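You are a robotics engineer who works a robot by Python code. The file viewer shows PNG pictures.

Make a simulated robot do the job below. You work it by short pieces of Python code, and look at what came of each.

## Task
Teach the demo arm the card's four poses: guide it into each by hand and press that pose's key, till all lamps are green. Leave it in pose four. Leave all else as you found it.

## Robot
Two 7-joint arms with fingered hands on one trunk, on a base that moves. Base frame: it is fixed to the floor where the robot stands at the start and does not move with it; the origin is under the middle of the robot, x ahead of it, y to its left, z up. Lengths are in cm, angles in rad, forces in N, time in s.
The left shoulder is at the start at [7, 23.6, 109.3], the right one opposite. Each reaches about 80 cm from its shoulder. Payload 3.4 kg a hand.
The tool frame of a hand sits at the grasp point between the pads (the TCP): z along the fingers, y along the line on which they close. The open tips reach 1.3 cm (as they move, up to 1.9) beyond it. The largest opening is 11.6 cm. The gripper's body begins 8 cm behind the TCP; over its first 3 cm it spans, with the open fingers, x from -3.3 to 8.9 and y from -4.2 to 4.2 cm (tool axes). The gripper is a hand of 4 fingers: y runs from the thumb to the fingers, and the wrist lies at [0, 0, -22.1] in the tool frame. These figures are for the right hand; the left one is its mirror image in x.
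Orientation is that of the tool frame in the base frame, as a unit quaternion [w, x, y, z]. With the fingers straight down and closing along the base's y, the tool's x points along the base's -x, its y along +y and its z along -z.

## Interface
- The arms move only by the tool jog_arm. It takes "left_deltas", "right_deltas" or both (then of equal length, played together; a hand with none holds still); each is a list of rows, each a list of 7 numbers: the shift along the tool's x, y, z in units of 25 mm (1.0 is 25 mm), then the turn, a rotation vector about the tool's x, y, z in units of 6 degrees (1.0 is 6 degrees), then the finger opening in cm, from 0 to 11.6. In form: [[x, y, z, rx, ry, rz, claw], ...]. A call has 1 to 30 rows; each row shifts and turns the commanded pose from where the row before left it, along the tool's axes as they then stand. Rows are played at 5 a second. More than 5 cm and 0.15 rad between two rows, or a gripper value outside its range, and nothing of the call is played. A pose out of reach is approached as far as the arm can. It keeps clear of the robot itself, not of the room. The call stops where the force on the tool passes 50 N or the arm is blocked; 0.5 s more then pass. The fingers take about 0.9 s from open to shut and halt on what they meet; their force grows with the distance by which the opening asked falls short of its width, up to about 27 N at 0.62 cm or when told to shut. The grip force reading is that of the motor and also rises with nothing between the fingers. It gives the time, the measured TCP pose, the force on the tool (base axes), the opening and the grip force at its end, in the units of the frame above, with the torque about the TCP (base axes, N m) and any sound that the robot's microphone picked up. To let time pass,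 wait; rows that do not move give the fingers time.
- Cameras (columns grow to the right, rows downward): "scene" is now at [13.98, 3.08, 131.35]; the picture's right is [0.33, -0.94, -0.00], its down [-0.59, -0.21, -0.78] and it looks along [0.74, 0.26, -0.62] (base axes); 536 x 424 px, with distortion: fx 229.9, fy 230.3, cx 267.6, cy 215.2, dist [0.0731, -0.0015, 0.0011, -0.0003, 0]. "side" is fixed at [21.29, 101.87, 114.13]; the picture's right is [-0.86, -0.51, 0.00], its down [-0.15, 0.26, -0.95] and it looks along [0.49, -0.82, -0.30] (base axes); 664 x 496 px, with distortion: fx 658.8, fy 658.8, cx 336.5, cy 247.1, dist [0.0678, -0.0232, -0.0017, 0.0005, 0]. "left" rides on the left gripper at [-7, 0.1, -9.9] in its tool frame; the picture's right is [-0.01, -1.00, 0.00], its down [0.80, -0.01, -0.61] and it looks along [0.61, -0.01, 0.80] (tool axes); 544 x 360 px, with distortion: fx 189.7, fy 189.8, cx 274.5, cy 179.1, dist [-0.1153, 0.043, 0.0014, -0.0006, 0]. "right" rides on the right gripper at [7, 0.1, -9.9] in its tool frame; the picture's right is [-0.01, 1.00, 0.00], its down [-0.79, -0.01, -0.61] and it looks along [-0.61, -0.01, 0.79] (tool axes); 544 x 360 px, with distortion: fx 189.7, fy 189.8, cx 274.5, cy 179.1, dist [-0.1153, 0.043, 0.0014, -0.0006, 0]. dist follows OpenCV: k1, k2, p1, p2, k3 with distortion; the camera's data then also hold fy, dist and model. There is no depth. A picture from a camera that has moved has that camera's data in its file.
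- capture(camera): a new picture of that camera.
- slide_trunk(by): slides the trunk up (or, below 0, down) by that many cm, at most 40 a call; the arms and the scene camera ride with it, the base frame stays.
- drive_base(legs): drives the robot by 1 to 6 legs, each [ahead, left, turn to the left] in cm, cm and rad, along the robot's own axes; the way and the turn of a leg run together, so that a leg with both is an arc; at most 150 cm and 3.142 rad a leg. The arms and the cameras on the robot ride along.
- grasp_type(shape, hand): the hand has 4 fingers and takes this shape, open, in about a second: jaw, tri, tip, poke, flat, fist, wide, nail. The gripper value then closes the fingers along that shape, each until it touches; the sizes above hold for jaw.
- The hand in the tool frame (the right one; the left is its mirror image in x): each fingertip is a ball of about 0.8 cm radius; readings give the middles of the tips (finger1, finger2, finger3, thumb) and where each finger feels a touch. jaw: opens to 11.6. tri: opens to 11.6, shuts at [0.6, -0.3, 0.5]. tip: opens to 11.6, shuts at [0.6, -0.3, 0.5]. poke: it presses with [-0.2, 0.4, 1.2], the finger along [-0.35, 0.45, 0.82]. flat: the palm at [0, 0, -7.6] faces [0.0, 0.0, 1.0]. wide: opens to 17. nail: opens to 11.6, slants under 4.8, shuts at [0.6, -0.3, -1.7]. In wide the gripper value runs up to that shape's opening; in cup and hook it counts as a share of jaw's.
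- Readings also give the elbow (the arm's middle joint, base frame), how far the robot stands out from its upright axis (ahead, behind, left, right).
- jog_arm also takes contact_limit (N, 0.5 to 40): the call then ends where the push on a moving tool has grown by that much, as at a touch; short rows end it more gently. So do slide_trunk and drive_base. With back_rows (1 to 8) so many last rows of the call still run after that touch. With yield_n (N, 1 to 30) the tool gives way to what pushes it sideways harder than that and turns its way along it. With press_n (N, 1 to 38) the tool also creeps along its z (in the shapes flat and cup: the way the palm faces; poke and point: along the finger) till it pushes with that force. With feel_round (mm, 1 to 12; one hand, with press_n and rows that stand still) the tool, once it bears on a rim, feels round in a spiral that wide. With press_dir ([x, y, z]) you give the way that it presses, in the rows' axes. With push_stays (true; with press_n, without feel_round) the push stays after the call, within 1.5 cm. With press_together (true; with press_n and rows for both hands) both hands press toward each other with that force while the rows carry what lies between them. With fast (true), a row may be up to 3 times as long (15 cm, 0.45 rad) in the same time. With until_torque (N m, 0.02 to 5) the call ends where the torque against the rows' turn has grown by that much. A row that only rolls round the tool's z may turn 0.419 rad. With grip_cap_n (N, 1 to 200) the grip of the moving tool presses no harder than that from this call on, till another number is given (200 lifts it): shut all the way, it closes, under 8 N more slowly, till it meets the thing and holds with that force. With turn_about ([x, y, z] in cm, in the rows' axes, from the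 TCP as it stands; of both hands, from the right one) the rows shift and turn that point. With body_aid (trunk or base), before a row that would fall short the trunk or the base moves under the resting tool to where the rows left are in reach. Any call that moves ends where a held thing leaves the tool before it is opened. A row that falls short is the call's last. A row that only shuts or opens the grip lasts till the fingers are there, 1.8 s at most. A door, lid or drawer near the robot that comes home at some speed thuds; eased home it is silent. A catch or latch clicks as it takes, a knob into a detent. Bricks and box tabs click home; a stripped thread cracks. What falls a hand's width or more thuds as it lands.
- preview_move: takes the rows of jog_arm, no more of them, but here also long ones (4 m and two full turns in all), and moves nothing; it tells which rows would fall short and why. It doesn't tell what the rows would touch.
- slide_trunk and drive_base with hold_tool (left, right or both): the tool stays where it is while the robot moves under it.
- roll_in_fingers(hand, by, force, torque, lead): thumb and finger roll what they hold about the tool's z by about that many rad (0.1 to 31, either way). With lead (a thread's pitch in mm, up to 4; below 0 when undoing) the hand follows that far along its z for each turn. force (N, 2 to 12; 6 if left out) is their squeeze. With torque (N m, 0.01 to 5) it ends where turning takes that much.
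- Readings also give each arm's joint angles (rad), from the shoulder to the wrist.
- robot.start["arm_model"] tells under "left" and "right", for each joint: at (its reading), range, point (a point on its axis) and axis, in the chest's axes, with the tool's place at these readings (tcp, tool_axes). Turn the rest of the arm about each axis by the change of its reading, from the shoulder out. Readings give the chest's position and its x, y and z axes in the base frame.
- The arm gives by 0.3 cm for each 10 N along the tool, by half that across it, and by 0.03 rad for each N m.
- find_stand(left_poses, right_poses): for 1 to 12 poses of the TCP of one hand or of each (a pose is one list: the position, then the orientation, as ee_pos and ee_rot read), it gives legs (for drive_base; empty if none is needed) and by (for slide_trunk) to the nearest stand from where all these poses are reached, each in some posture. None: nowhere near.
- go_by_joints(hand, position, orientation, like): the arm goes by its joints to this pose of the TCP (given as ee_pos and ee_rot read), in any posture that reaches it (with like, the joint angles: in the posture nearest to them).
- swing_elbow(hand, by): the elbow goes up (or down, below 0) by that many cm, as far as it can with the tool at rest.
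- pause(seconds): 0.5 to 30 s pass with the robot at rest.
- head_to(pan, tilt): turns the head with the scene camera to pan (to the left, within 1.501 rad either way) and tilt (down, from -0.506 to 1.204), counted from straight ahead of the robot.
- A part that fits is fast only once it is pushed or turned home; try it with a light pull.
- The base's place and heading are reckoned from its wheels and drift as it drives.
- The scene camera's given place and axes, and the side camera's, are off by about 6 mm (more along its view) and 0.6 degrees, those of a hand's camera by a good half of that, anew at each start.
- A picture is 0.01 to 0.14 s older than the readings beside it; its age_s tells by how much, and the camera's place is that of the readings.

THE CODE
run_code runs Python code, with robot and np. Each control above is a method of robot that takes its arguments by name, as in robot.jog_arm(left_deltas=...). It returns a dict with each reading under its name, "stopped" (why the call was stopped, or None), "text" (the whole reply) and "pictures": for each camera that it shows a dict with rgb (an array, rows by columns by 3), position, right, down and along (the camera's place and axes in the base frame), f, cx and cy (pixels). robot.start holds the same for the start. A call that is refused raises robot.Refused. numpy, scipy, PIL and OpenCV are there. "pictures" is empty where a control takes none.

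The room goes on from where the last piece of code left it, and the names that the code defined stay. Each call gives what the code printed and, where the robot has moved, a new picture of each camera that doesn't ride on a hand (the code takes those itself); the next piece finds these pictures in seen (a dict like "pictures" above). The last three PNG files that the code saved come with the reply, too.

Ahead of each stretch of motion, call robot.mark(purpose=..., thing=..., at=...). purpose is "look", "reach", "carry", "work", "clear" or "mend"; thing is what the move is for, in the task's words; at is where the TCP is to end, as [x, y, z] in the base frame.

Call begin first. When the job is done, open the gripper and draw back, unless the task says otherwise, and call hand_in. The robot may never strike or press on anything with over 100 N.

Request:
begin()

```text
The code runs in /workdir/runs/start0.
time: 0.0
left_ee_pos: [48.83, 29.08, 100.59]
left_ee_rot: [-0.001, 0.001, 1.0, 0.0]
left_contact_force: [-0.3, -0.3, 0.7]
left_moment: [0.0, 0.0, 0.02]
left_grip_width: 11.58
left_grip_force: 0.0
left_shape: jaw
left_fingertips: [[-1.9, 6.63, 0.52], [1.85, 6.57, 0.54], [1.92, -6.64, 0.5], [-1.9, -6.63, 0.52]]
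left_joint angles: [1.532, 0.932, -1.1, 1.616, -1.576, 2.011, -0.894]
left_elbow: [25.51, 44.11, 109.9]
right_ee_pos: [54.48, -16.47, 96.19]
right_ee_rot: [0.0, 0.001, 1.0, 0.0]
right_contact_force: [-0.2, 0.0, 0.2]
right_moment: [-0.01, 0.03, 0.0]
right_grip_width: 11.58
right_grip_force: 0.2
right_shape: jaw
right_fingertips: [[1.97, 6.6, 0.46], [-1.89, 6.59, 0.5], [-1.87, -6.54, 0.5], [1.92, -6.58, 0.48]]
right_joint angles: [1.494, 0.518, -1.155, 1.356, -1.728, 1.92, 2.367]
right_elbow: [32.21, -34.68, 108.58]
trunk travel left (down, up): [-60.0, 34.0]
robot x, y, heading: [-0.3, 0.18, -0.001]
stands out: [59.5, 26.3, 51.4, 42.4]
chest position: [0.36, 0.08, 109.34]
chest axes: [[1.0, 0.0, -0.0032], [0.0, 1.0, -0.0005], [0.0032, 0.0005, 1.0]]
head pan, tilt: [0.339, 0.668]
at 0 s; pictures: scene, side
```

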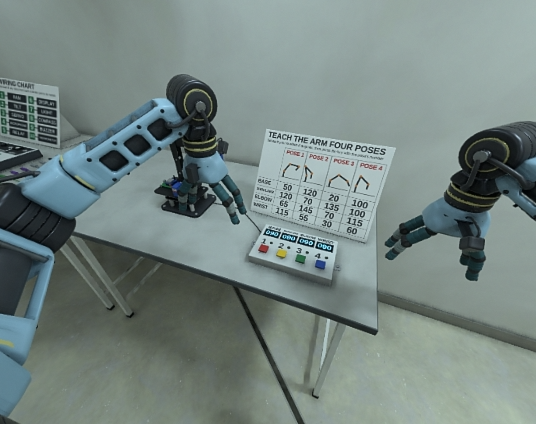

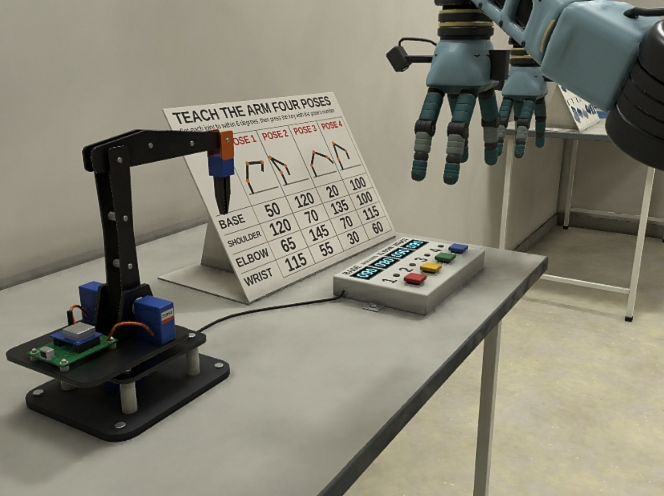

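```python
from PIL import Image
import cv2, json
print(robot.start.keys())
print(robot.start['arm_model'])
def save(p,name,scale=2,crop=None):
    im=Image.fromarray(np.array(p['rgb']).astype(np.uint8))
    if crop: im=im.crop(crop)
    im=im.resize((int(im.width*scale),int(im.height*scale)),Image.LANCZOS)
    im.save(name)
P={}
for c in ['scene','side','left','right']:
    r=robot.capture(camera=c)
    P[c]=r['pictures'][c]
    print(c,{k:v for k,v in P[c].items() if k!='rgb'})
save(P['side'],'side.png',2)
save(P['scene'],'scene.png',4,(130,100,420,340))
save(P['left'],'left.png',2)
```

```text
dict_keys(['stopped', 'text', 'time', 'left_ee_pos', 'left_ee_rot', 'left_contact_force', 'left_moment', 'left_grip_width', 'left_grip_force', 'left_shape', 'left_fingertips', 'left_joint angles', 'left_elbow', 'right_ee_pos', 'right_ee_rot', 'right_contact_force', 'right_moment', 'right_grip_width', 'right_grip_force', 'right_shape', 'right_fingertips', 'right_joint angles', 'right_elbow', 'trunk travel left (down, up)', 'robot x, y, heading', 'stands out', 'chest position', 'chest axes', 'head pan, tilt', 'pictures', 'arm_model'])
{'left': {'at': [1.53327, 0.9327, -1.09903, 1.61652, -1.57533, 2.01114, -0.89343], 'range': [[-1.15192, 2.96706], [-0.40143, 2.56563], [-2.56563, 2.56563], [0.03491, 2.51327], [-2.86234, 2.86234], [-2.00713, 2.00713], [-3.00197, 3.00197]], 'point': [[6.65, 16.86, 0.04], [6.65, 23.55, 0.04], [11.53, 30.14, -0.12], [25.03, 44.0, 0.73], [33.65, 40.72, 4.9], [48.15, 29.02, 13.77], [48.18, 29.02, 8.27]], 'axis': [[0.0, -1.0, -0.0005], [0.0343, -0.0005, 0.9994], [-0.5954, -0.8032, 0.02], [0.3343, -0.2703, -0.9029], [-0.7026, 0.5671, -0.4299], [0.6267, 0.7793, 0.0037], [-0.0054, -0.0004, 1.0]], 'slides': [False, False, False, False, False, False, False], 'tcp':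 [48.27, 29.03, -8.37], 'tool_axes': [[-1.0, -0.0002, -0.0054], [-0.0002, 1.0, 0.0004], [0.0054, 0.0004, -1.0]]}, 'right': {'at': [1.4933, 0.51924, -1.15523, 1.35612, -1.72735, 1.92039, 2.36649], 'range': [[-1.15192, 2.96706], [-0.40143, 2.56563], [-2.56563, 2.56563], [0.03491, 2.51327], [-2.86234, 2.86234], [-2.00713, 2.00713], [-3.00197, 3.00197]], 'point': [[6.65, -16.98, 0.02], [6.65, -23.67, 0.02], [13.75, -27.74, -0.51], [31.71, -34.96, -0.69], [40.21, -30.32, 2.27], [53.75, -16.49, 9.44], [53.79, -16.49, 3.94]], 'axis': [[0.0, -1.0, -0.0005], [-0.0742, 0.0005, -0.9972], [0.8658, -0.4961, -0.0646], [-0.1319, -0.351, 0.927], [0.6559, 0.6703, 0.3471], [-0.7136, 0.7006, -0.0044], [0.0065, 0.0004, -1.0]], 'slides': [False, False, False, False, False, False, False], 'tcp': [53.89, -16.48, -12.7], 'tool_axes': [[-1.0, 0.0011, -0.0065], [0.0011, 1.0, 0.0004], [0.0065, 0.0004, -1.0]]}}
scene {'position': array([ 13.98,   3.08, 131.35]), 'right': array([ 3.323e-01, -9.432e-01, -6.000e-04]), 'down': array([-0.5877, -0.2066, -0.7823]), 'along': array([ 0.7377,  0.2603, -0.623 ]), 'f': 229.9, 'cx': 267.6, 'cy': 215.2, 'fy': 230.3, 'dist': array([ 0.0731, -0.0015,  0.0011, -0.0003,  0.    ]), 'model': 'radial', 'age_s': 0.021}
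side {'position': array([ 21.29, 101.87, 114.13]), 'right': array([-0.8579, -0.5138,  0.    ]), 'down': array([-0.1529,  0.2554, -0.9547]), 'along': array([ 0.4905, -0.819 , -0.2977]), 'f': 658.8, 'cx': 336.5, 'cy': 247.1, 'fy': 658.8, 'dist': array([ 0.0678, -0.0232, -0.0017,  0.0005,  0.    ]), 'model': 'radial', 'age_s': 0.018}
left {'position': array([ 55.98,  29.18, 110.55]), 'right': array([ 0.0087, -1.    , -0.0011]), 'down': array([-0.7946, -0.0076,  0.607 ]), 'along': array([-0.607 , -0.0043, -0.7947]), 'f': 189.7, 'cx': 274.5, 'cy': 179.1, 'fy': 189.8, 'dist': array([-0.1153,  0.043 ,  0.0014, -0.0006,  0.    ]), 'model': 'radial', 'age_s': 0.049}
right {'position': array([ 47.45, -16.19, 106.04]), 'right': array([ 1.060e-02,  9.999e-01, -8.000e-04]), 'down': array([ 0.7946, -0.0079,  0.6071]), 'along': array([ 0.6071, -0.0071, -0.7946]), 'f': 189.7, 'cx': 274.5, 'cy': 179.1, 'fy': 189.8, 'dist': array([-0.1153,  0.043 ,  0.0014, -0.0006,  0.    ]), 'model': 'radial', 'age_s': 0.036}
at 0 s; pictures: side.png, scene.png, left.png
```

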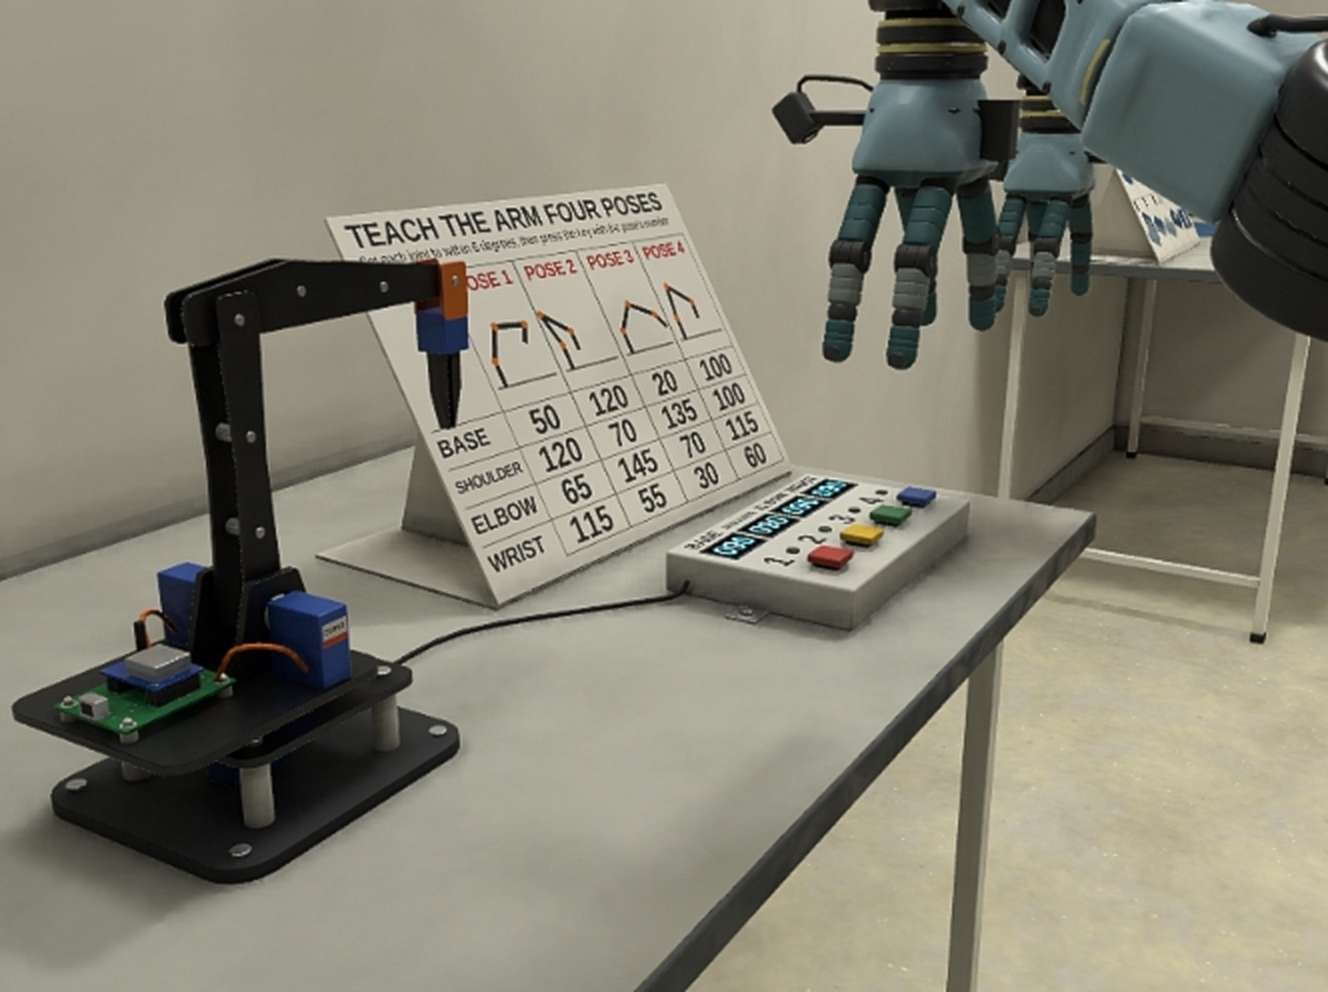

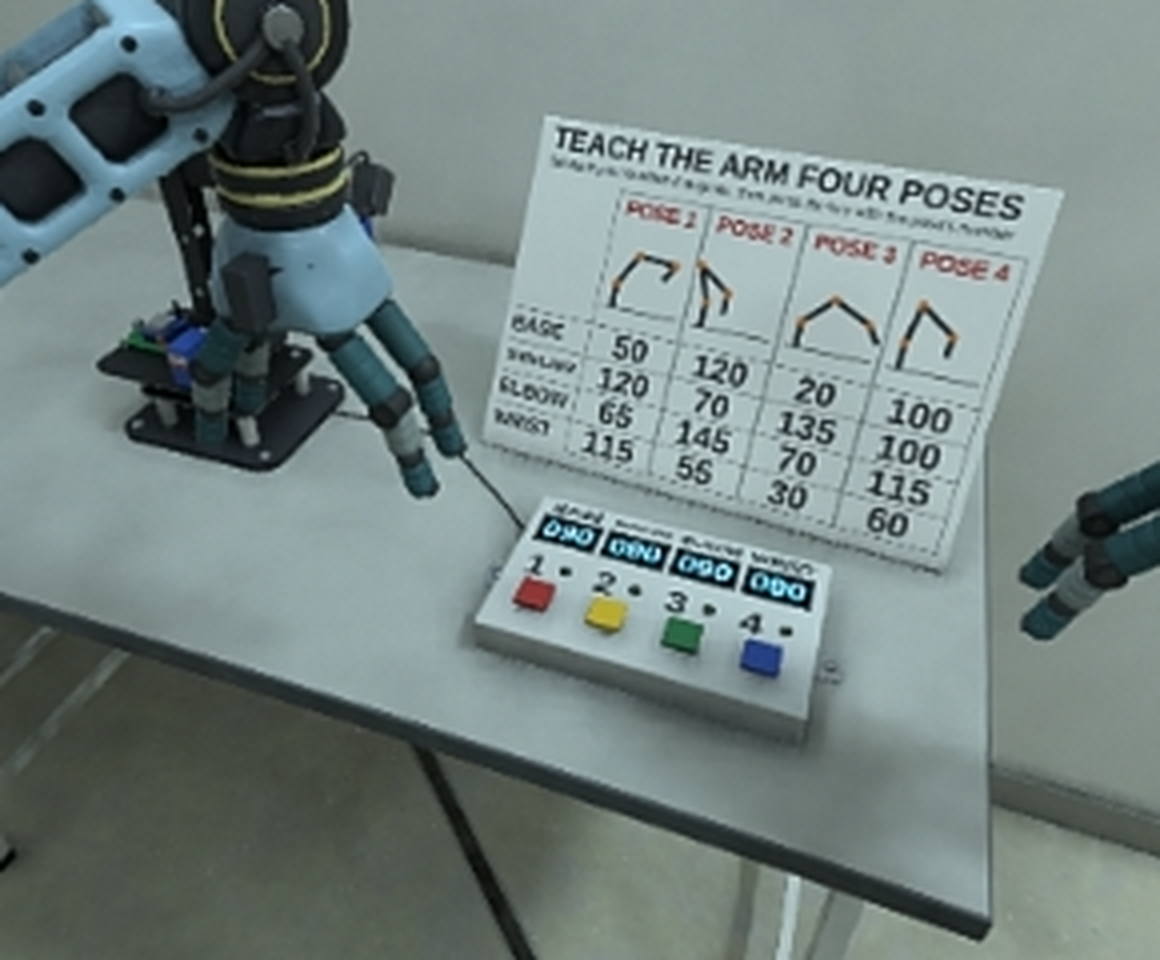

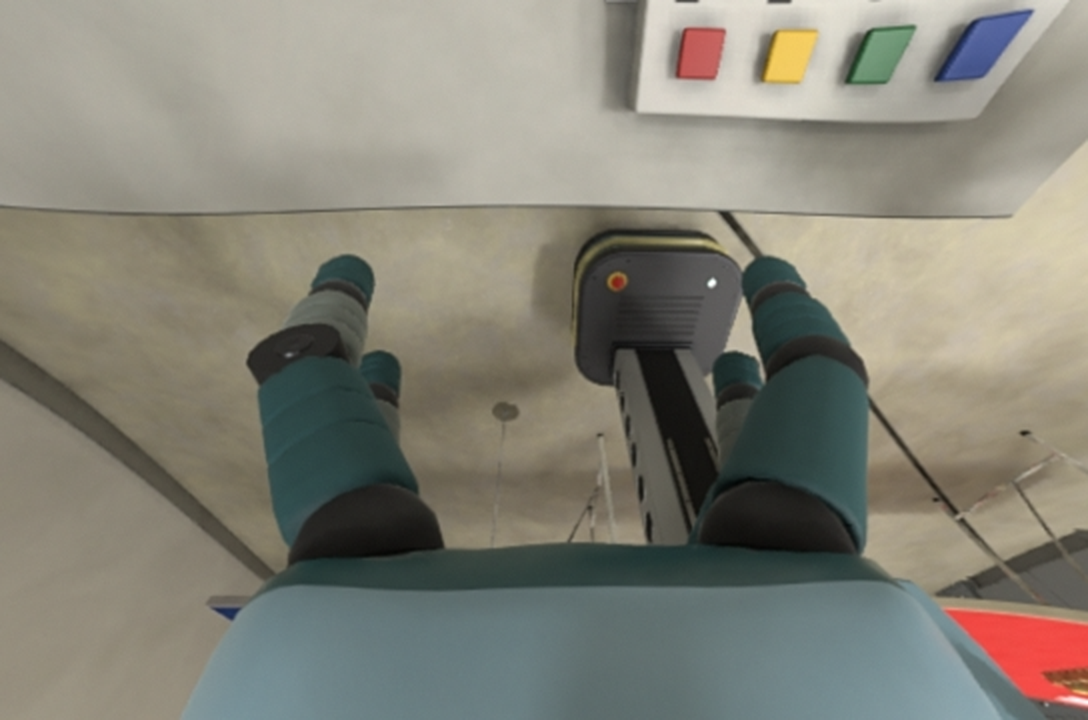

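```python
save(P['right'],'right.png',2.5)
save(P['side'],'side_card.png',5,(155,85,405,310))
save(P['side'],'side_arm.png',4,(0,115,260,450))
```

```text
at 0 s; pictures: right.png, side_card.png, side_arm.png
```

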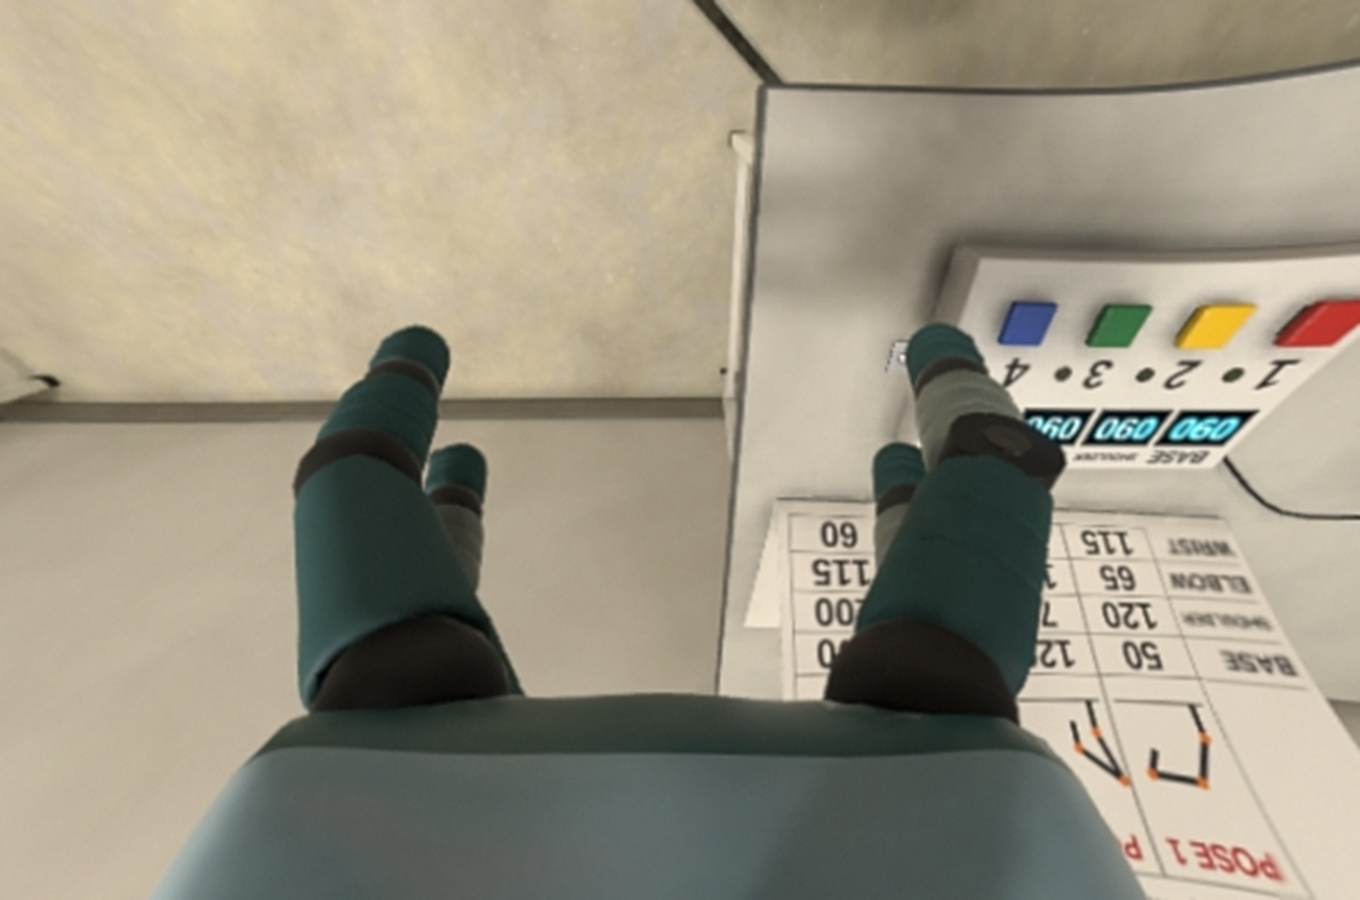

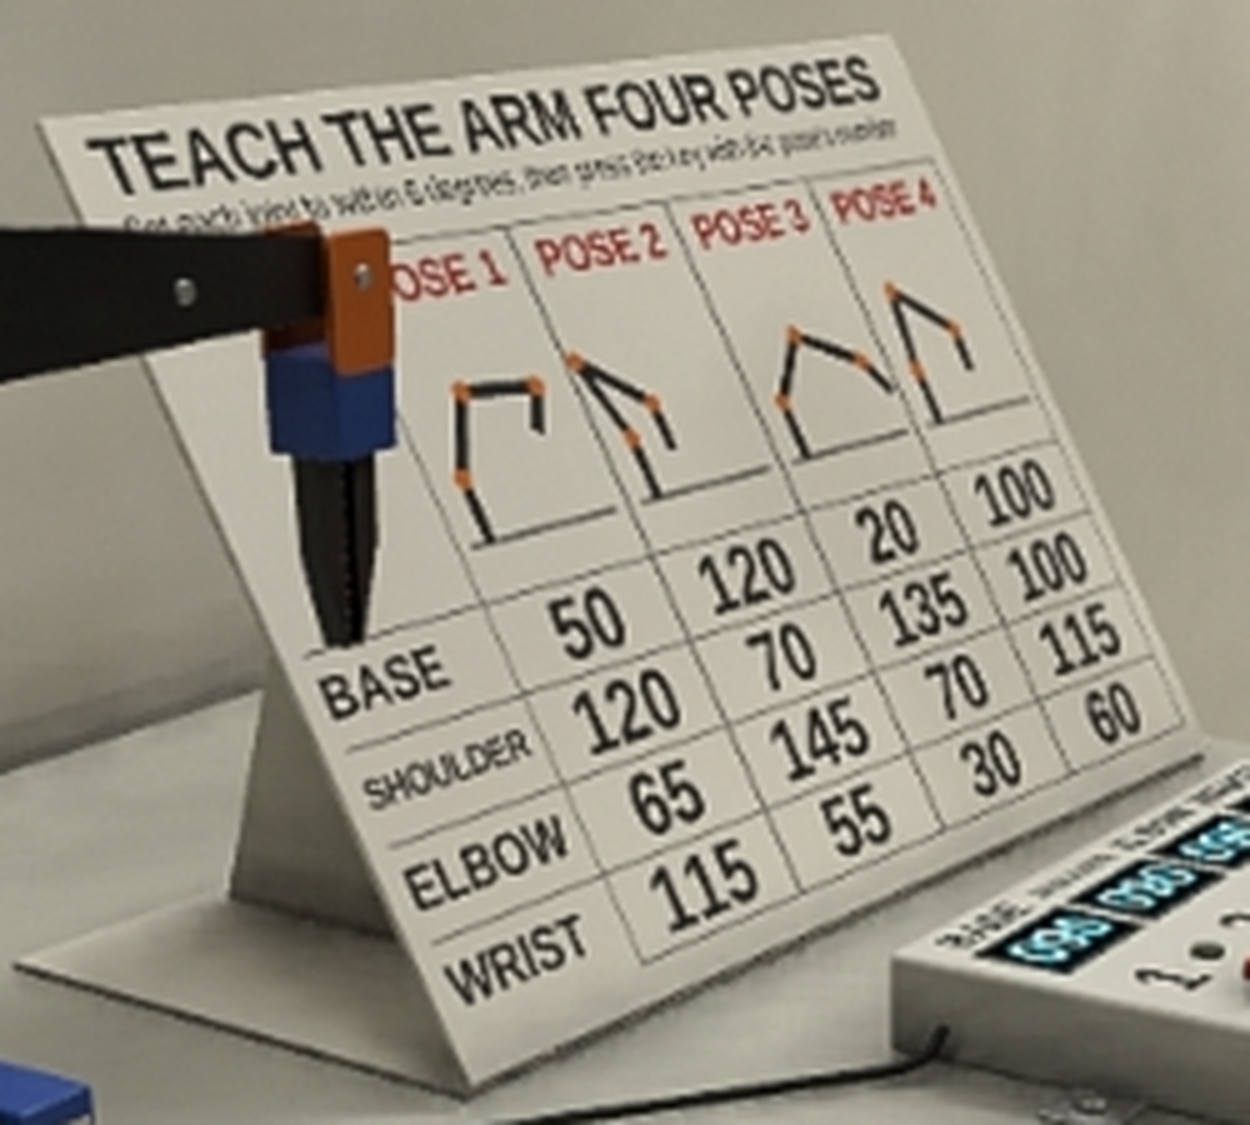

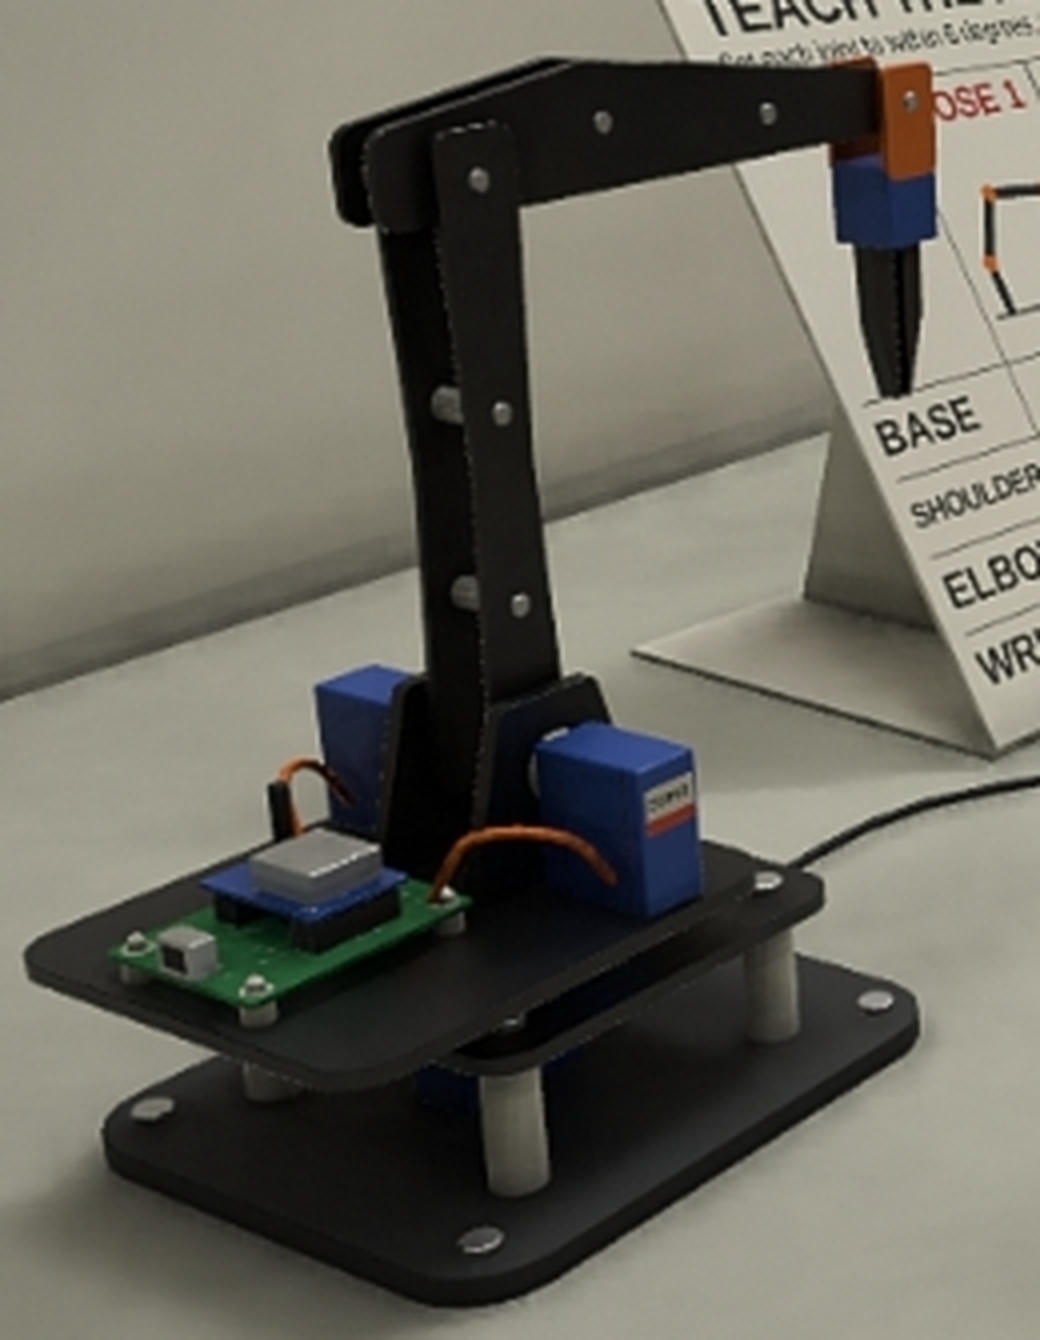

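```python
from scipy.spatial.transform import Rotation as Rot
from scipy.optimize import least_squares
def K(p): return np.array([[p['f'],0,p['cx']],[0,p.get('fy',p['f']),p['cy']],[0,0,1.]])
def camR(p): return np.array([p['right'],p['down'],p['along']],float)
def ray(p,uv):
    n=cv2.undistortPointsIter(np.array([[uv]],float),K(p),np.array(p['dist'],float),None,None,(3,100,1e-9))[0,0]
    d=camR(p).T@np.array([n[0],n[1],1.]); return np.array(p['position'],float),d/np.linalg.norm(d)
def proj(p,X):
    X=np.atleast_2d(np.array(X,float)); c=(X-np.array(p['position']))@camR(p).T
    uv,_=cv2.projectPoints(c,np.zeros(3),np.zeros(3),K(p),np.array(p['dist'],float)); return uv[:,0]
def tri(obs):
    A=np.zeros((3,3));b=np.zeros(3)
    for p,uv in obs:
        o,d=ray(p,uv);M=np.eye(3)-np.outer(d,d);A+=M;b+=M@o
    X=np.linalg.solve(A,b)
    return X,[np.round(proj(p,X)[0]-uv,1) for p,uv in obs]
def onz(p,uv,z):
    o,d=ray(p,uv);return o+d*(z-o[2])/d[2]
def up(u,v,s,o=(0,0)): return np.array([(u+.5)/s-.5+o[0],(v+.5)/s-.5+o[1]])
sc=lambda u,v:up(u,v,4,(130,100))
keys={
'red':[(P['scene'],sc(534,592)),(P['side'],up(830,554,2)),(P['left'],up(702,53,2)),(P['right'],up(1325,322,2.5))],
'yel':[(P['scene'],sc(606,612)),(P['side'],up(861,533,2)),(P['left'],up(791,56,2)),(P['right'],up(1217,325,2.5))],
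'grn':[(P['scene'],sc(683,634)),(P['side'],up(890,513,2)),(P['left'],up(882,54,2)),(P['right'],up(1120,324,2.5))],
'blu':[(P['scene'],sc(762,657)),(P['side'],up(917,494,2)),(P['left'],up(986,46,2)),(P['right'],up(1029,322,2.5))]}
for k,o in keys.items():
    X,e=tri(o);print(k,X.round(2),e, tri(o[2:])[0].round(2), tri(o[:2])[0].round(2))
print('table corner',tri([(P['scene'],sc(990,918)),(P['side'],up(1096,513,2)),(P['left'],up(1012,216,2)),(P['right'],up(765,88,2.5))]))
save(P['scene'],'scene_arm.png',9,(140,120,250,230))
```

```text
red [57.63 19.75 81.79] [array([0.4, 0.7]), array([-1.5,  0.6]), array([-0.2,  2.8]), array([1.6, 1.8])] [57.7  19.75 81.5 ] [57.45 19.84 82.04]
yel [57.58 14.23 81.83] [array([0.5, 0.5]), array([-1.3,  0.2]), array([-1.4,  3.5]), array([0.2, 1.9])] [57.65 14.19 81.68] [57.41 14.34 82.  ]
grn [57.56  8.62 81.78] [array([0.5, 0.2]), array([-1.4,  0.5]), array([-2.6,  5.1]), array([-0.1,  2.2])] [57.68  8.61 81.63] [57.33  8.73 81.98]
blu [57.49  3.06 81.82] [array([ 0.9, -0.1]), array([-1.5,  0.8]), array([-5.6,  6.8]), array([0.3, 2.1])] [57.65  2.99 81.69] [57.16  3.27 82.06]
table corner (array([ 46.81526264, -12.11407017,  77.68449306]), [array([2.3, 0.7]), array([-2.9,  0.9]), array([-3. ,  3.4]), array([1.7, 1.3])])
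at 0 s; pictures: scene_arm.png
```

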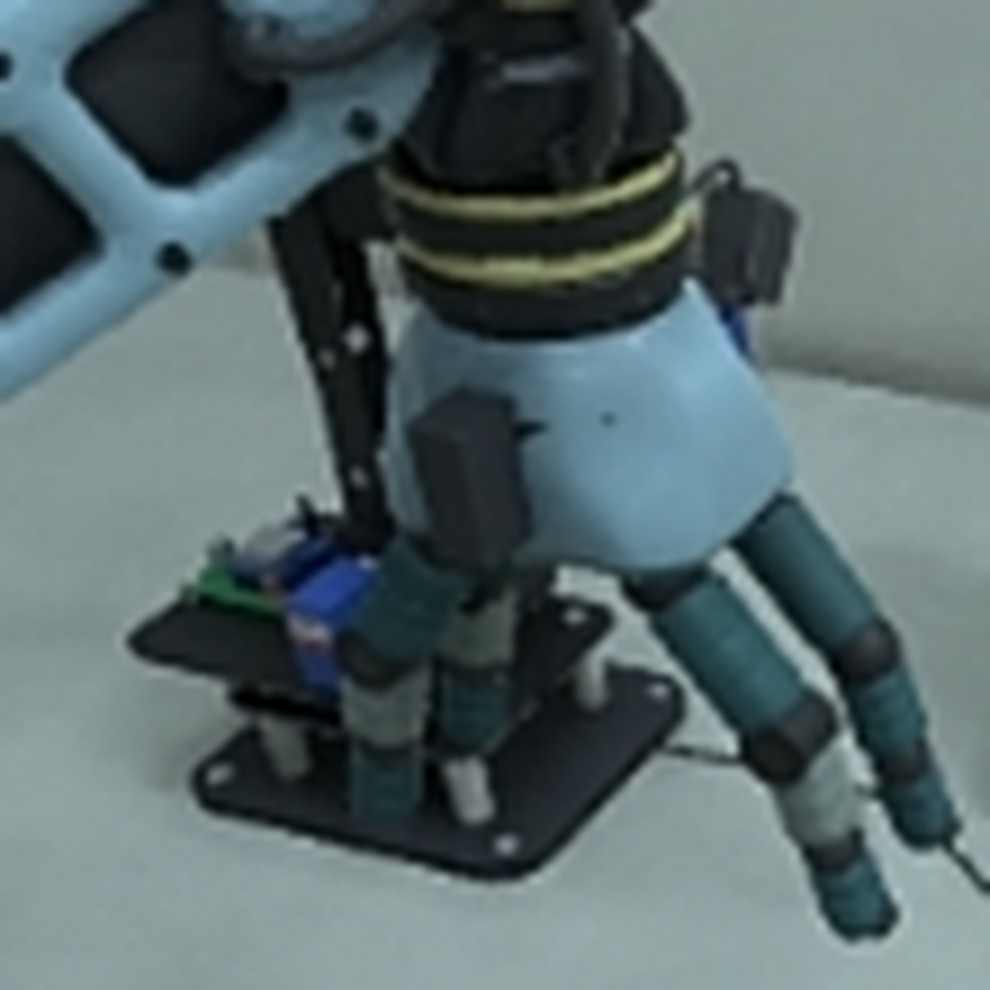

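```python
sa=lambda u,v:up(u,v,4,(0,115))
s9=lambda u,v:up(u,v,9,(140,120))
A,e=tri([(P['side'],sa(480,1240)),(P['scene'],s9(218,773))]);print(A,e)
B,e=tri([(P['side'],sa(876,1000)),(P['scene'],s9(505,845))]);print(B,e)
z=(A[2]+B[2])/2
for n,uv in [('A',sa(480,1240)),('B',sa(876,1000)),('D',sa(152,1108))]: print(n,onz(P['side'],uv,z))
for n,uv in [('A',s9(218,773)),('B',s9(505,845)),('C',s9(657,690))]: print(n,onz(P['scene'],uv,z))
print('uparm screw',tri([(P['side'],sa(502,412)),(P['scene'],s9(325,356))]))
def onx(p,uv,x):
    o,d=ray(p,uv);return o+d*(x-o[0])/d[0]
for x in [64,65,66,67,68]:
    print(x,[onx(P['side'],sa(*uv),x).round(1) for uv in [(479,179),(502,412),(520,604),(602,121),(768,113),(910,101)]])
print('card', tri([(P['side'],up(325,218,2)),(P['scene'],sc(546,116))]), tri([(P['side'],up(497,606,2)),(P['scene'],sc(481,441))]), tri([(P['side'],up(666,184,2)),(P['scene'],sc(1064,190))]))
```

```text
[68.45830029 64.29736358 78.70267544] [array([-1.5, -2.1]), array([-0.1,  0.7])]
[68.12936076 50.1903058  78.82629366] [array([-1. , -1.2]), array([-0.1,  0.5])]
A [67.95988719 64.54581101 78.76448455]
B [67.90888763 50.28660426 78.76448455]
D [80.24769416 64.46254791 78.76448455]
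A [68.75715942 64.47063808 78.76448455]
B [68.45647428 50.38420133 78.76448455]
C [80.50884132 50.33805614 78.76448455]
uparm screw (array([73.17299351, 57.00366753, 96.933714  ]), [array([0. , 0.1]), array([-0.,  0.])])
64 [array([ 64. ,  64.9, 104.9]), array([ 64. ,  64.9, 100. ]), array([64. , 65. , 95.7]), array([ 64. ,  61.5, 105.6]), array([ 64. ,  56.5, 105.2]), array([ 64. ,  51.5, 104.8])]
65 [array([ 65. ,  64. , 104.6]), array([65. , 64.1, 99.6]), array([65. , 64.1, 95.3]), array([ 65. ,  60.5, 105.4]), array([ 65. ,  55.4, 104.9]), array([ 65. ,  50.3, 104.6])]
66 [array([ 66. ,  63.2, 104.4]), array([66. , 63.2, 99.3]), array([66. , 63.2, 94.9]), array([ 66. ,  59.6, 105.2]), array([ 66. ,  54.3, 104.7]), array([ 66. ,  49.1, 104.4])]
67 [array([ 67. ,  62.3, 104.2]), array([67. , 62.3, 99. ]), array([67. , 62.4, 94.5]), array([ 67. ,  58.7, 105. ]), array([ 67. ,  53.3, 104.5]), array([ 67. ,  47.9, 104.2])]
68 [array([ 68. ,  61.4, 104. ]), array([68. , 61.5, 98.7]), array([68. , 61.5, 94. ]), array([ 68. ,  57.7, 104.8]), array([ 68. ,  52.2, 104.3]), array([ 68. ,  46.8, 104. ])]
card (array([ 92.62680479,  31.37575457, 104.37272078]), [array([0.9, 2.2]), array([-0.1, -1. ])]) (array([77.57157974, 32.69029888, 78.26358278]), [array([-0.3, -0.3]), array([-0. ,  0.2])]) (array([ 88.99803969, -10.0762604 , 104.3449981 ]), [array([0.8, 2. ]), array([ 0.2, -1.5])])
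at 0 s; pictures: none, as the robot has not moved
```

```python
for x in [72.5,73,73.5]:
    print(x,[onx(P['side'],sa(*uv),x).round(1) for uv in [(479,179),(502,412),(520,604),(602,121),(768,113),(910,101)]])
for n,uv,x in [('tip',(897,396),74),('blue near bottom back',(893,246),72.8),('blue near bottom front',(937,238),72.8),('blue far bottom back',(838,240),75.2),('orange bottom back',(890,180),72.7),('orange bottom front',(935,174),72.7),('orange top back',(880,67),72.7),('orange top front',(930,64),72.7),('shoulder hub',(545,765),71.8)]:
    print(n,onx(P['side'],sa(*uv),x).round(1))
save(P['side'],'side_w.png',10,(180,120,260,225))
```

```text
72.5 [array([ 72.5,  57.6, 103. ]), array([72.5, 57.6, 97.2]), array([72.5, 57.6, 92.1]), array([ 72.5,  53.5, 103.9]), array([ 72.5,  47.4, 103.4]), array([ 72.5,  41.4, 103. ])]
73 [array([ 73. ,  57.1, 102.9]), array([73. , 57.2, 97. ]), array([73. , 57.2, 91.9]), array([ 73. ,  53. , 103.8]), array([ 73. ,  46.9, 103.3]), array([ 73. ,  40.9, 102.9])]
73.5 [array([ 73.5,  56.7, 102.8]), array([73.5, 56.7, 96.8]), array([73.5, 56.8, 91.7]), array([ 73.5,  52.5, 103.7]), array([ 73.5,  46.4, 103.2]), array([ 73.5,  40.3, 102.8])]
tip [74.  41.  93.7]
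blue near bottom back [72.8 42.2 98.8]
blue near bottom front [72.8 40.2 98.7]
blue far bottom back [75.2 41.9 98.7]
orange bottom back [ 72.7  42.3 100.8]
orange bottom front [ 72.7  40.2 100.6]
orange top back [ 72.7  42.5 104.1]
orange top front [ 72.7  40.2 103.9]
shoulder hub [71.8 57.9 87.9]
at 0 s; pictures: side_w.png
```

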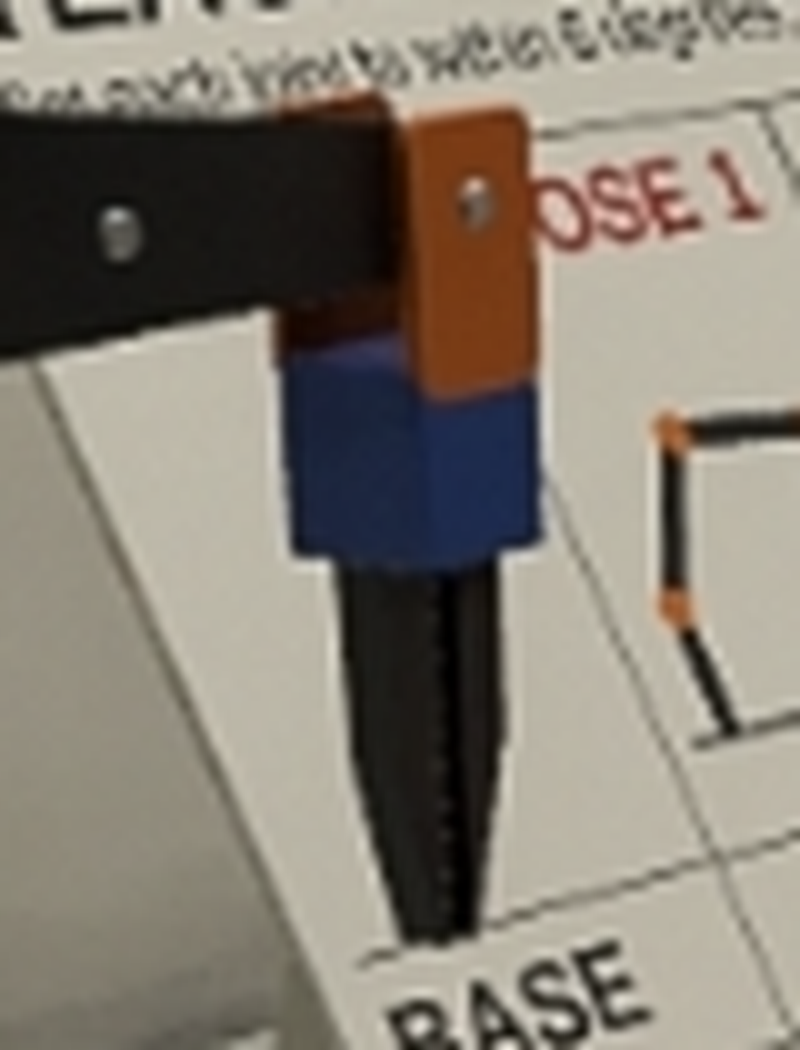

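```python
AM=robot.start['arm_model']
def fk(side,q,full=False):
    m=AM[side];R=np.eye(3);t=np.zeros(3);pts=[]
    for i in range(7):
        a=np.array(m['axis'][i],float);a/=np.linalg.norm(a);p=np.array(m['point'][i],float)
        pts.append(R@p+t)
        Ri=Rot.from_rotvec(a*(q[i]-m['at'][i])).as_matrix()
        t=R@(p-Ri@p)+t;R=R@Ri
    T=np.array(m['tool_axes'],float).T
    return (R@np.array(m['tcp'])+t,R@T,np.array(pts)) if full else (R@np.array(m['tcp'])+t,R@T)
def ik(side,p,Rm,q0,w=0.3):
    rg=np.array(AM[side]['range']);mid=rg.mean(1);half=(rg[:,1]-rg[:,0])/2
    def f(q):
        pp,RR=fk(side,q)
        return np.r_[pp-p,30*Rot.from_matrix(RR@Rm.T).as_rotvec(),w*((q-mid)/half)**3,0.05*(q-q0)]
    s=least_squares(f,np.clip(q0,rg[:,0]+1e-3,rg[:,1]-1e-3),bounds=(rg[:,0],rg[:,1]),max_nfev=60)
    return s.x,np.linalg.norm(s.fun[:6]),np.minimum(s.x-rg[:,0],rg[:,1]-s.x)
DM=dict(c=np.array([74.3,57.2,88.0]),L1=15.,L2=16.,yaw0=0.,sg=1)
def demo(j,D=None):
    D=D or DM
    b,s,e,w=np.radians(np.array(j,float)-90)
    psi=D['sg']*b+D['yaw0']
    r=np.array([np.sin(psi),-np.cos(psi),0]);l=np.array([np.cos(psi),np.sin(psi),0]);z=np.array([0,0,1.])
    E=D['c']+D['L1']*(np.sin(s)*r+np.cos(s)*z)
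    W=E+D['L2']*(np.cos(s+e)*r-np.sin(s+e)*z)
    a=s+e+w
    d=-np.cos(a)*z-np.sin(a)*r
    Rm=np.array([d,np.cross(l,d),l]).T
    return E,W,Rm
def grip(j,D=None,off=np.array([5.35,0,-0.5])):
    E,W,Rm=demo(j,D);return W+Rm@off,Rm
POSES=[[90,90,90,90],[50,120,65,115],[120,70,145,55],[20,135,70,30],[100,100,115,60]]
for j in POSES:
    p,Rm=grip(j);print(j,demo(j)[1].round(1),p.round(1),Rm[:,2].round(2),(p-22.1*Rm[:,2]).round(1))
def Rz(a): return Rot.from_euler('z',a).as_matrix()
import time
t0=time.time()
for bx,by,h,dz in [(5,20,0,0),(10,25,0,0),(10,30,0,0),(10,35,0,0),(10,30,0,-8),(14,30,0,0),(10,35,-0.2,0),(5,35,0,-8),(10,40,-0.3,0)]:
    ch=np.array([bx+.5,by,109.3+dz]);Rb=Rz(h)
    q=np.array([1.0,0.7,-1.1,1.2,-1.5,0.5,-0.9]);print('stand',bx,by,h,dz)
    for j in POSES:
        p,Rm=grip(j)
        q,err,mg=ik('left',Rb.T@(p-ch),Rb.T@Rm,q)
        print('  ',q.round(2),round(err,2),mg.min().round(2),(Rb@fk('left',q,True)[2][3]+ch).round(0))
print(time.time()-t0)
```

```text
[90, 90, 90, 90] [ 74.3  41.2 103. ] [73.8 41.2 97.6] [1. 0. 0.] [51.7 41.2 97.6]
[50, 120, 65, 115] [59.2 39.2 99.6] [60.6 41.6 95. ] [ 0.77 -0.64  0.  ] [43.6 55.8 95. ]
[120, 70, 145, 55] [78.3 50.3 92.9] [77.9 50.  87.6] [0.87 0.5  0.  ] [58.7 39.  87.6]
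[20, 135, 70, 30] [50.7 48.6 91.8] [47.7 48.  87.5] [ 0.34 -0.94  0.  ] [40.1 68.8 87.5]
[100, 100, 115, 60] [77.  41.7 93.6] [76.5 42.1 88.3] [0.98 0.17 0.  ] [54.7 38.3 88.3]
stand 5 20 0 0
   [ 0.38 -0.4   0.27  1.75 -2.86  0.54 -2.28] 1.1 0.0 [24. 34. 87.]
   [-0.01  0.48  0.14  1.98 -1.57  0.73 -3.  ] 0.3 0.0 [15. 57. 85.]
   [ 0.61 -0.4   0.5   1.1  -2.3  -0.31 -3.  ] 0.78 0.0 [29. 34. 90.]
   [-0.18  0.6   0.35  1.64 -0.96  1.47 -2.44] 0.0 0.54 [11. 60. 87.]
   [ 0.4  -0.4   0.33  1.38 -2.86  0.1  -2.42] 1.13 0.0 [25. 34. 87.]
stand 10 25 0 0
   [ 0.15 -0.4   0.1   1.93 -2.86  0.5  -2.23] 3.2 0.0 [24. 38. 85.]
   [-0.09  1.17 -0.29  2.22 -2.06 -0.05 -2.15] 0.0 0.3 [19. 73. 98.]
   [ 1.21  0.53 -1.76  1.4  -0.3  -1.49 -2.74] 0.0 0.27 [ 40.  60. 100.]
   [ 0.02  1.61 -0.8   1.93 -2.82 -1.01 -0.31] 0.01 0.04 [ 19.  76. 108.]
   [ 0.17 -0.4   0.15  1.57 -2.86  0.06 -2.36] 3.5 0.0 [24. 38. 85.]
stand 10 30 0 0
   [ 0.13 -0.4   0.01  1.87 -2.86  0.39 -2.23] 5.09 0.0 [23. 43. 85.]
   [-0.06  0.81 -0.28  2.25 -2.23  0.24 -2.22] 0.0 0.26 [19. 73. 90.]
   [ 0.39 -0.4   0.07  1.17 -2.1  -0.63 -3.  ] 2.98 0.0 [29. 43. 87.]
   [-0.41  0.41  0.31  2.04 -1.11  1.29 -2.38] 0.0 0.47 [10. 65. 86.]
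   [ 0.2  -0.4  -0.02  1.39 -2.19 -0.25 -3.  ] 3.76 0.0 [25. 43. 85.]
stand 10 35 0 0
   [ 0.12 -0.4  -0.07  1.79 -2.86  0.29 -2.23] 6.94 0.0 [23. 48. 85.]
   [-0.03  0.52 -0.33  2.25 -2.41  0.42 -2.28] 0.01 0.27 [19. 71. 85.]
   [ 0.46 -0.4  -0.08  1.02 -2.01 -0.81 -3.  ] 2.92 0.0 [31. 48. 88.]
   [-0.42  0.4   0.17  2.12 -1.2   1.16 -2.36] 0.0 0.39 [10. 70. 85.]
   [ 0.26 -0.4  -0.15  1.26 -2.14 -0.42 -3.  ] 4.08 0.0 [26. 47. 86.]
stand 10 30 0 -8
   [ 2.35  0.23 -2.57  1.96 -2.86  1.2   0.9 ] 0.34 0.0 [ 38.  58. 119.]
   [ 0.1   0.86 -0.21  2.36 -2.33  0.45 -1.92] 0.01 0.15 [22. 74. 83.]
   [ 0.45 -0.4   0.06  1.21 -2.12 -0.62 -3.  ] 6.86 0.0 [31. 43. 80.]
   [-0.37  0.48  0.41  2.22 -1.09  1.25 -2.12] 0.0 0.29 [11. 67. 78.]
   [ 0.21 -0.4   0.07  1.66 -2.86  0.16 -2.35] 7.76 0.0 [25. 43. 77.]
stand 14 30 0 0
   [-0.03 -0.4  -0.05  2.03 -2.86  0.41 -2.23] 5.22 0.0 [23. 43. 84.]
   [-0.27  0.79 -0.16  2.39 -2.26  0.25 -2.26] 0.01 0.13 [19. 73. 90.]
   [ 0.2  -0.4  -0.01  1.37 -2.1  -0.61 -3.  ] 3.82 0.0 [29. 43. 85.]
   [-0.55  0.34  0.4   2.14 -1.11  1.35 -2.41] 0.0 0.37 [10. 64. 86.]
   [ 0.02 -0.4  -0.09  1.58 -2.2  -0.23 -3.  ] 4.15 0.0 [25. 43. 84.]
stand 10 35 -0.2 0
   [ 2.13  0.32 -2.57  2.   -2.86  1.49  0.88] 1.7 0.0 [ 46.  59. 122.]
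   [ 2.4  -0.   -2.57  2.51 -2.86  1.61  0.68] 14.04 0.0 [ 41.  51. 128.]
   [ 1.67  0.29 -2.48  1.48 -2.74  1.69  0.86] 0.0 0.09 [ 49.  57. 110.]
   [ 2.03 -0.4  -2.57  2.51 -2.86  2.    1.93] 26.65 0.0 [ 42.  40. 118.]
   [ 1.78  0.2  -2.57  1.65 -2.86  1.58  0.86] 0.67 0.0 [ 49.  55. 113.]
stand 5 35 0 -8
   [ 2.13  0.19 -2.38  1.66 -2.86  1.13  0.7 ] 0.01 0.0 [ 36.  62. 114.]
   [ 0.38  0.63 -0.44  2.17 -2.47  0.54 -1.92] 0.01 0.35 [23. 74. 81.]
   [ 0.91 -0.4  -0.01  0.58 -1.92 -0.92 -3.  ] 4.41 0.0 [34. 48. 88.]
   [-0.16  0.58  0.12  2.14 -1.17  1.04 -2.09] 0.0 0.37 [11. 74. 78.]
   [ 0.57 -0.4  -0.09  1.01 -2.09 -0.45 -3.  ] 6.58 0.0 [28. 48. 82.]
stand 10 40 -0.3 0
   [ 2.1   0.34 -2.57  2.01 -2.86  1.57  0.88] 0.23 0.0 [ 49.  61. 121.]
   [ 2.35  0.05 -2.57  2.51 -2.86  1.66  0.64] 11.92 0.0 [ 44.  54. 127.]
   [ 1.67  0.28 -2.48  1.49 -2.66  1.76  0.87] 0.0 0.09 [ 51.  58. 110.]
   [ 2.02 -0.4  -2.57  2.51 -2.86  2.01  1.93] 23.55 0.0 [ 42.  42. 118.]
   [ 1.76  0.22 -2.54  1.65 -2.83  1.65  0.84] 0.01 0.03 [ 51.  57. 112.]
5.255548000335693
at 0 s; pictures: none, as the robot has not moved
```

```python
def rotm(a,t):
    a=a/np.linalg.norm(a);Kx=np.array([[0,-a[2],a[1]],[a[2],0,-a[0]],[-a[1],a[0],0]]);return np.eye(3)+np.sin(t)*Kx+(1-np.cos(t))*Kx@Kx
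AX={s:np.array(AM[s]['axis'],float) for s in AM};PT={s:np.array(AM[s]['point'],float) for s in AM}
def fk(side,q,full=False):
    m=AM[side];R=np.eye(3);t=np.zeros(3);pts=[];axs=[]
    for i in range(7):
        a=AX[side][i];p=PT[side][i]
        pts.append(R@p+t);axs.append(R@a)
        Ri=rotm(a,q[i]-m['at'][i])
        t=R@(p-Ri@p)+t;R=R@Ri
    T=np.array(m['tool_axes'],float).T
    return (R@np.array(m['tcp'])+t,R@T,np.array(pts),np.array(axs)) if full else (R@np.array(m['tcp'])+t,R@T)
def ikfix(side,p,Rm,q0,fix=2,it=25):
    q=np.array(q0,float);idx=[i for i in range(7) if i!=fix]
    for _ in range(it):
        pp,RR,pts,axs=fk(side,q,True)
        e=np.r_[p-pp,20*Rot.from_matrix(Rm@RR.T).as_rotvec()]
        if np.linalg.norm(e)<0.02: return q,True
        J=np.vstack([np.cross(axs,pp-pts).T,20*axs.T])[:,idx]
        dq=np.linalg.solve(J.T@J+1.0*np.eye(6),J.T@e);m=np.abs(dq).max()
        q[idx]+=dq*min(1,0.5/m)
    return q,False
rg=np.array(AM['left']['range'])
def best(p,Rm,ch,Rb):
    out=[]
    for j3 in [-0.2,-0.6,-1.0,-1.4]:
        q,ok=ikfix('left',Rb.T@(p-ch),Rb.T@Rm,[0.8,0.5,j3,1.4,-1.5,-0.8,-1.5])
        if ok:
            mg=np.minimum(q-rg[:,0],rg[:,1]-q).min()
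            out.append((round(min(mg,-q[5]),2),q.round(2),(Rb@fk('left',q,True)[2][3]+ch).round(0)))
    return out
res=[]
t0=time.time()
for bx in [5,10,15]:
  for by in [10,18,26]:
    for h in [0]:
      for dz in [0,8,14]:
        ch=np.array([bx+.5,by,109.3+dz]);Rb=Rz(h)
        ms=[]
        for j in POSES:
            o=best(*grip(j),ch,Rb);ms.append(max([x[0] for x in o]) if o else -9)
        res.append((min(ms),bx,by,h,dz,ms))
for r in sorted(res,reverse=True)[:14]:print(r)
print(time.time()-t0)
```

```text
(np.float64(0.11), 15, 10, 0, 0, [np.float64(0.2), np.float64(0.43), np.float64(0.24), np.float64(0.11), np.float64(0.19)])
(np.float64(0.02), 15, 26, 0, 8, [np.float64(0.02), np.float64(0.32), np.float64(0.21), np.float64(0.04), np.float64(0.09)])
(np.float64(0.02), 15, 18, 0, 8, [np.float64(0.18), np.float64(0.43), np.float64(0.29), np.float64(0.02), np.float64(0.21)])
(np.float64(0.02), 15, 18, 0, 0, [np.float64(0.02), np.float64(0.24), np.float64(0.13), np.float64(0.39), np.float64(0.04)])
(np.float64(0.02), 10, 18, 0, 0, [np.float64(0.02), np.float64(0.39), np.float64(0.14), np.float64(0.09), np.float64(0.06)])
(np.float64(0.01), 15, 26, 0, 14, [np.float64(0.14), np.float64(0.52), np.float64(0.36), np.float64(0.01), np.float64(0.24)])
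(np.float64(-0.0), 15, 10, 0, 8, [np.float64(0.39), np.float64(0.61), np.float64(0.4), np.float64(-0.0), np.float64(0.37)])
(np.float64(-0.0), 10, 26, 0, 8, [np.float64(0.05), np.float64(0.48), np.float64(0.25), np.float64(-0.0), np.float64(0.14)])
(np.float64(0.0), 10, 10, 0, 0, [np.float64(0.17), np.float64(0.58), np.float64(0.23), np.float64(0.0), np.float64(0.19)])
(np.float64(-0.01), 15, 18, 0, 14, [np.float64(0.3), np.float64(0.62), np.float64(0.43), np.float64(-0.01), np.float64(0.36)])
(np.float64(-0.03), 15, 10, 0, 14, [np.float64(0.52), np.float64(0.58), np.float64(0.55), np.float64(-0.03), np.float64(0.52)])
(np.float64(-0.03), 10, 26, 0, 14, [np.float64(0.18), np.float64(0.57), np.float64(0.44), np.float64(-0.03), np.float64(0.32)])
(np.float64(-0.03), 10, 18, 0, 8, [np.float64(0.19), np.float64(0.58), np.float64(0.32), np.float64(-0.03), np.float64(0.24)])
(np.float64(-0.05), 10, 18, 0, 14, [np.float64(0.33), np.float64(0.68), np.float64(0.49), np.float64(-0.05), np.float64(0.42)])
2.7233614921569824
at 0 s; pictures: none, as the robot has not moved
```

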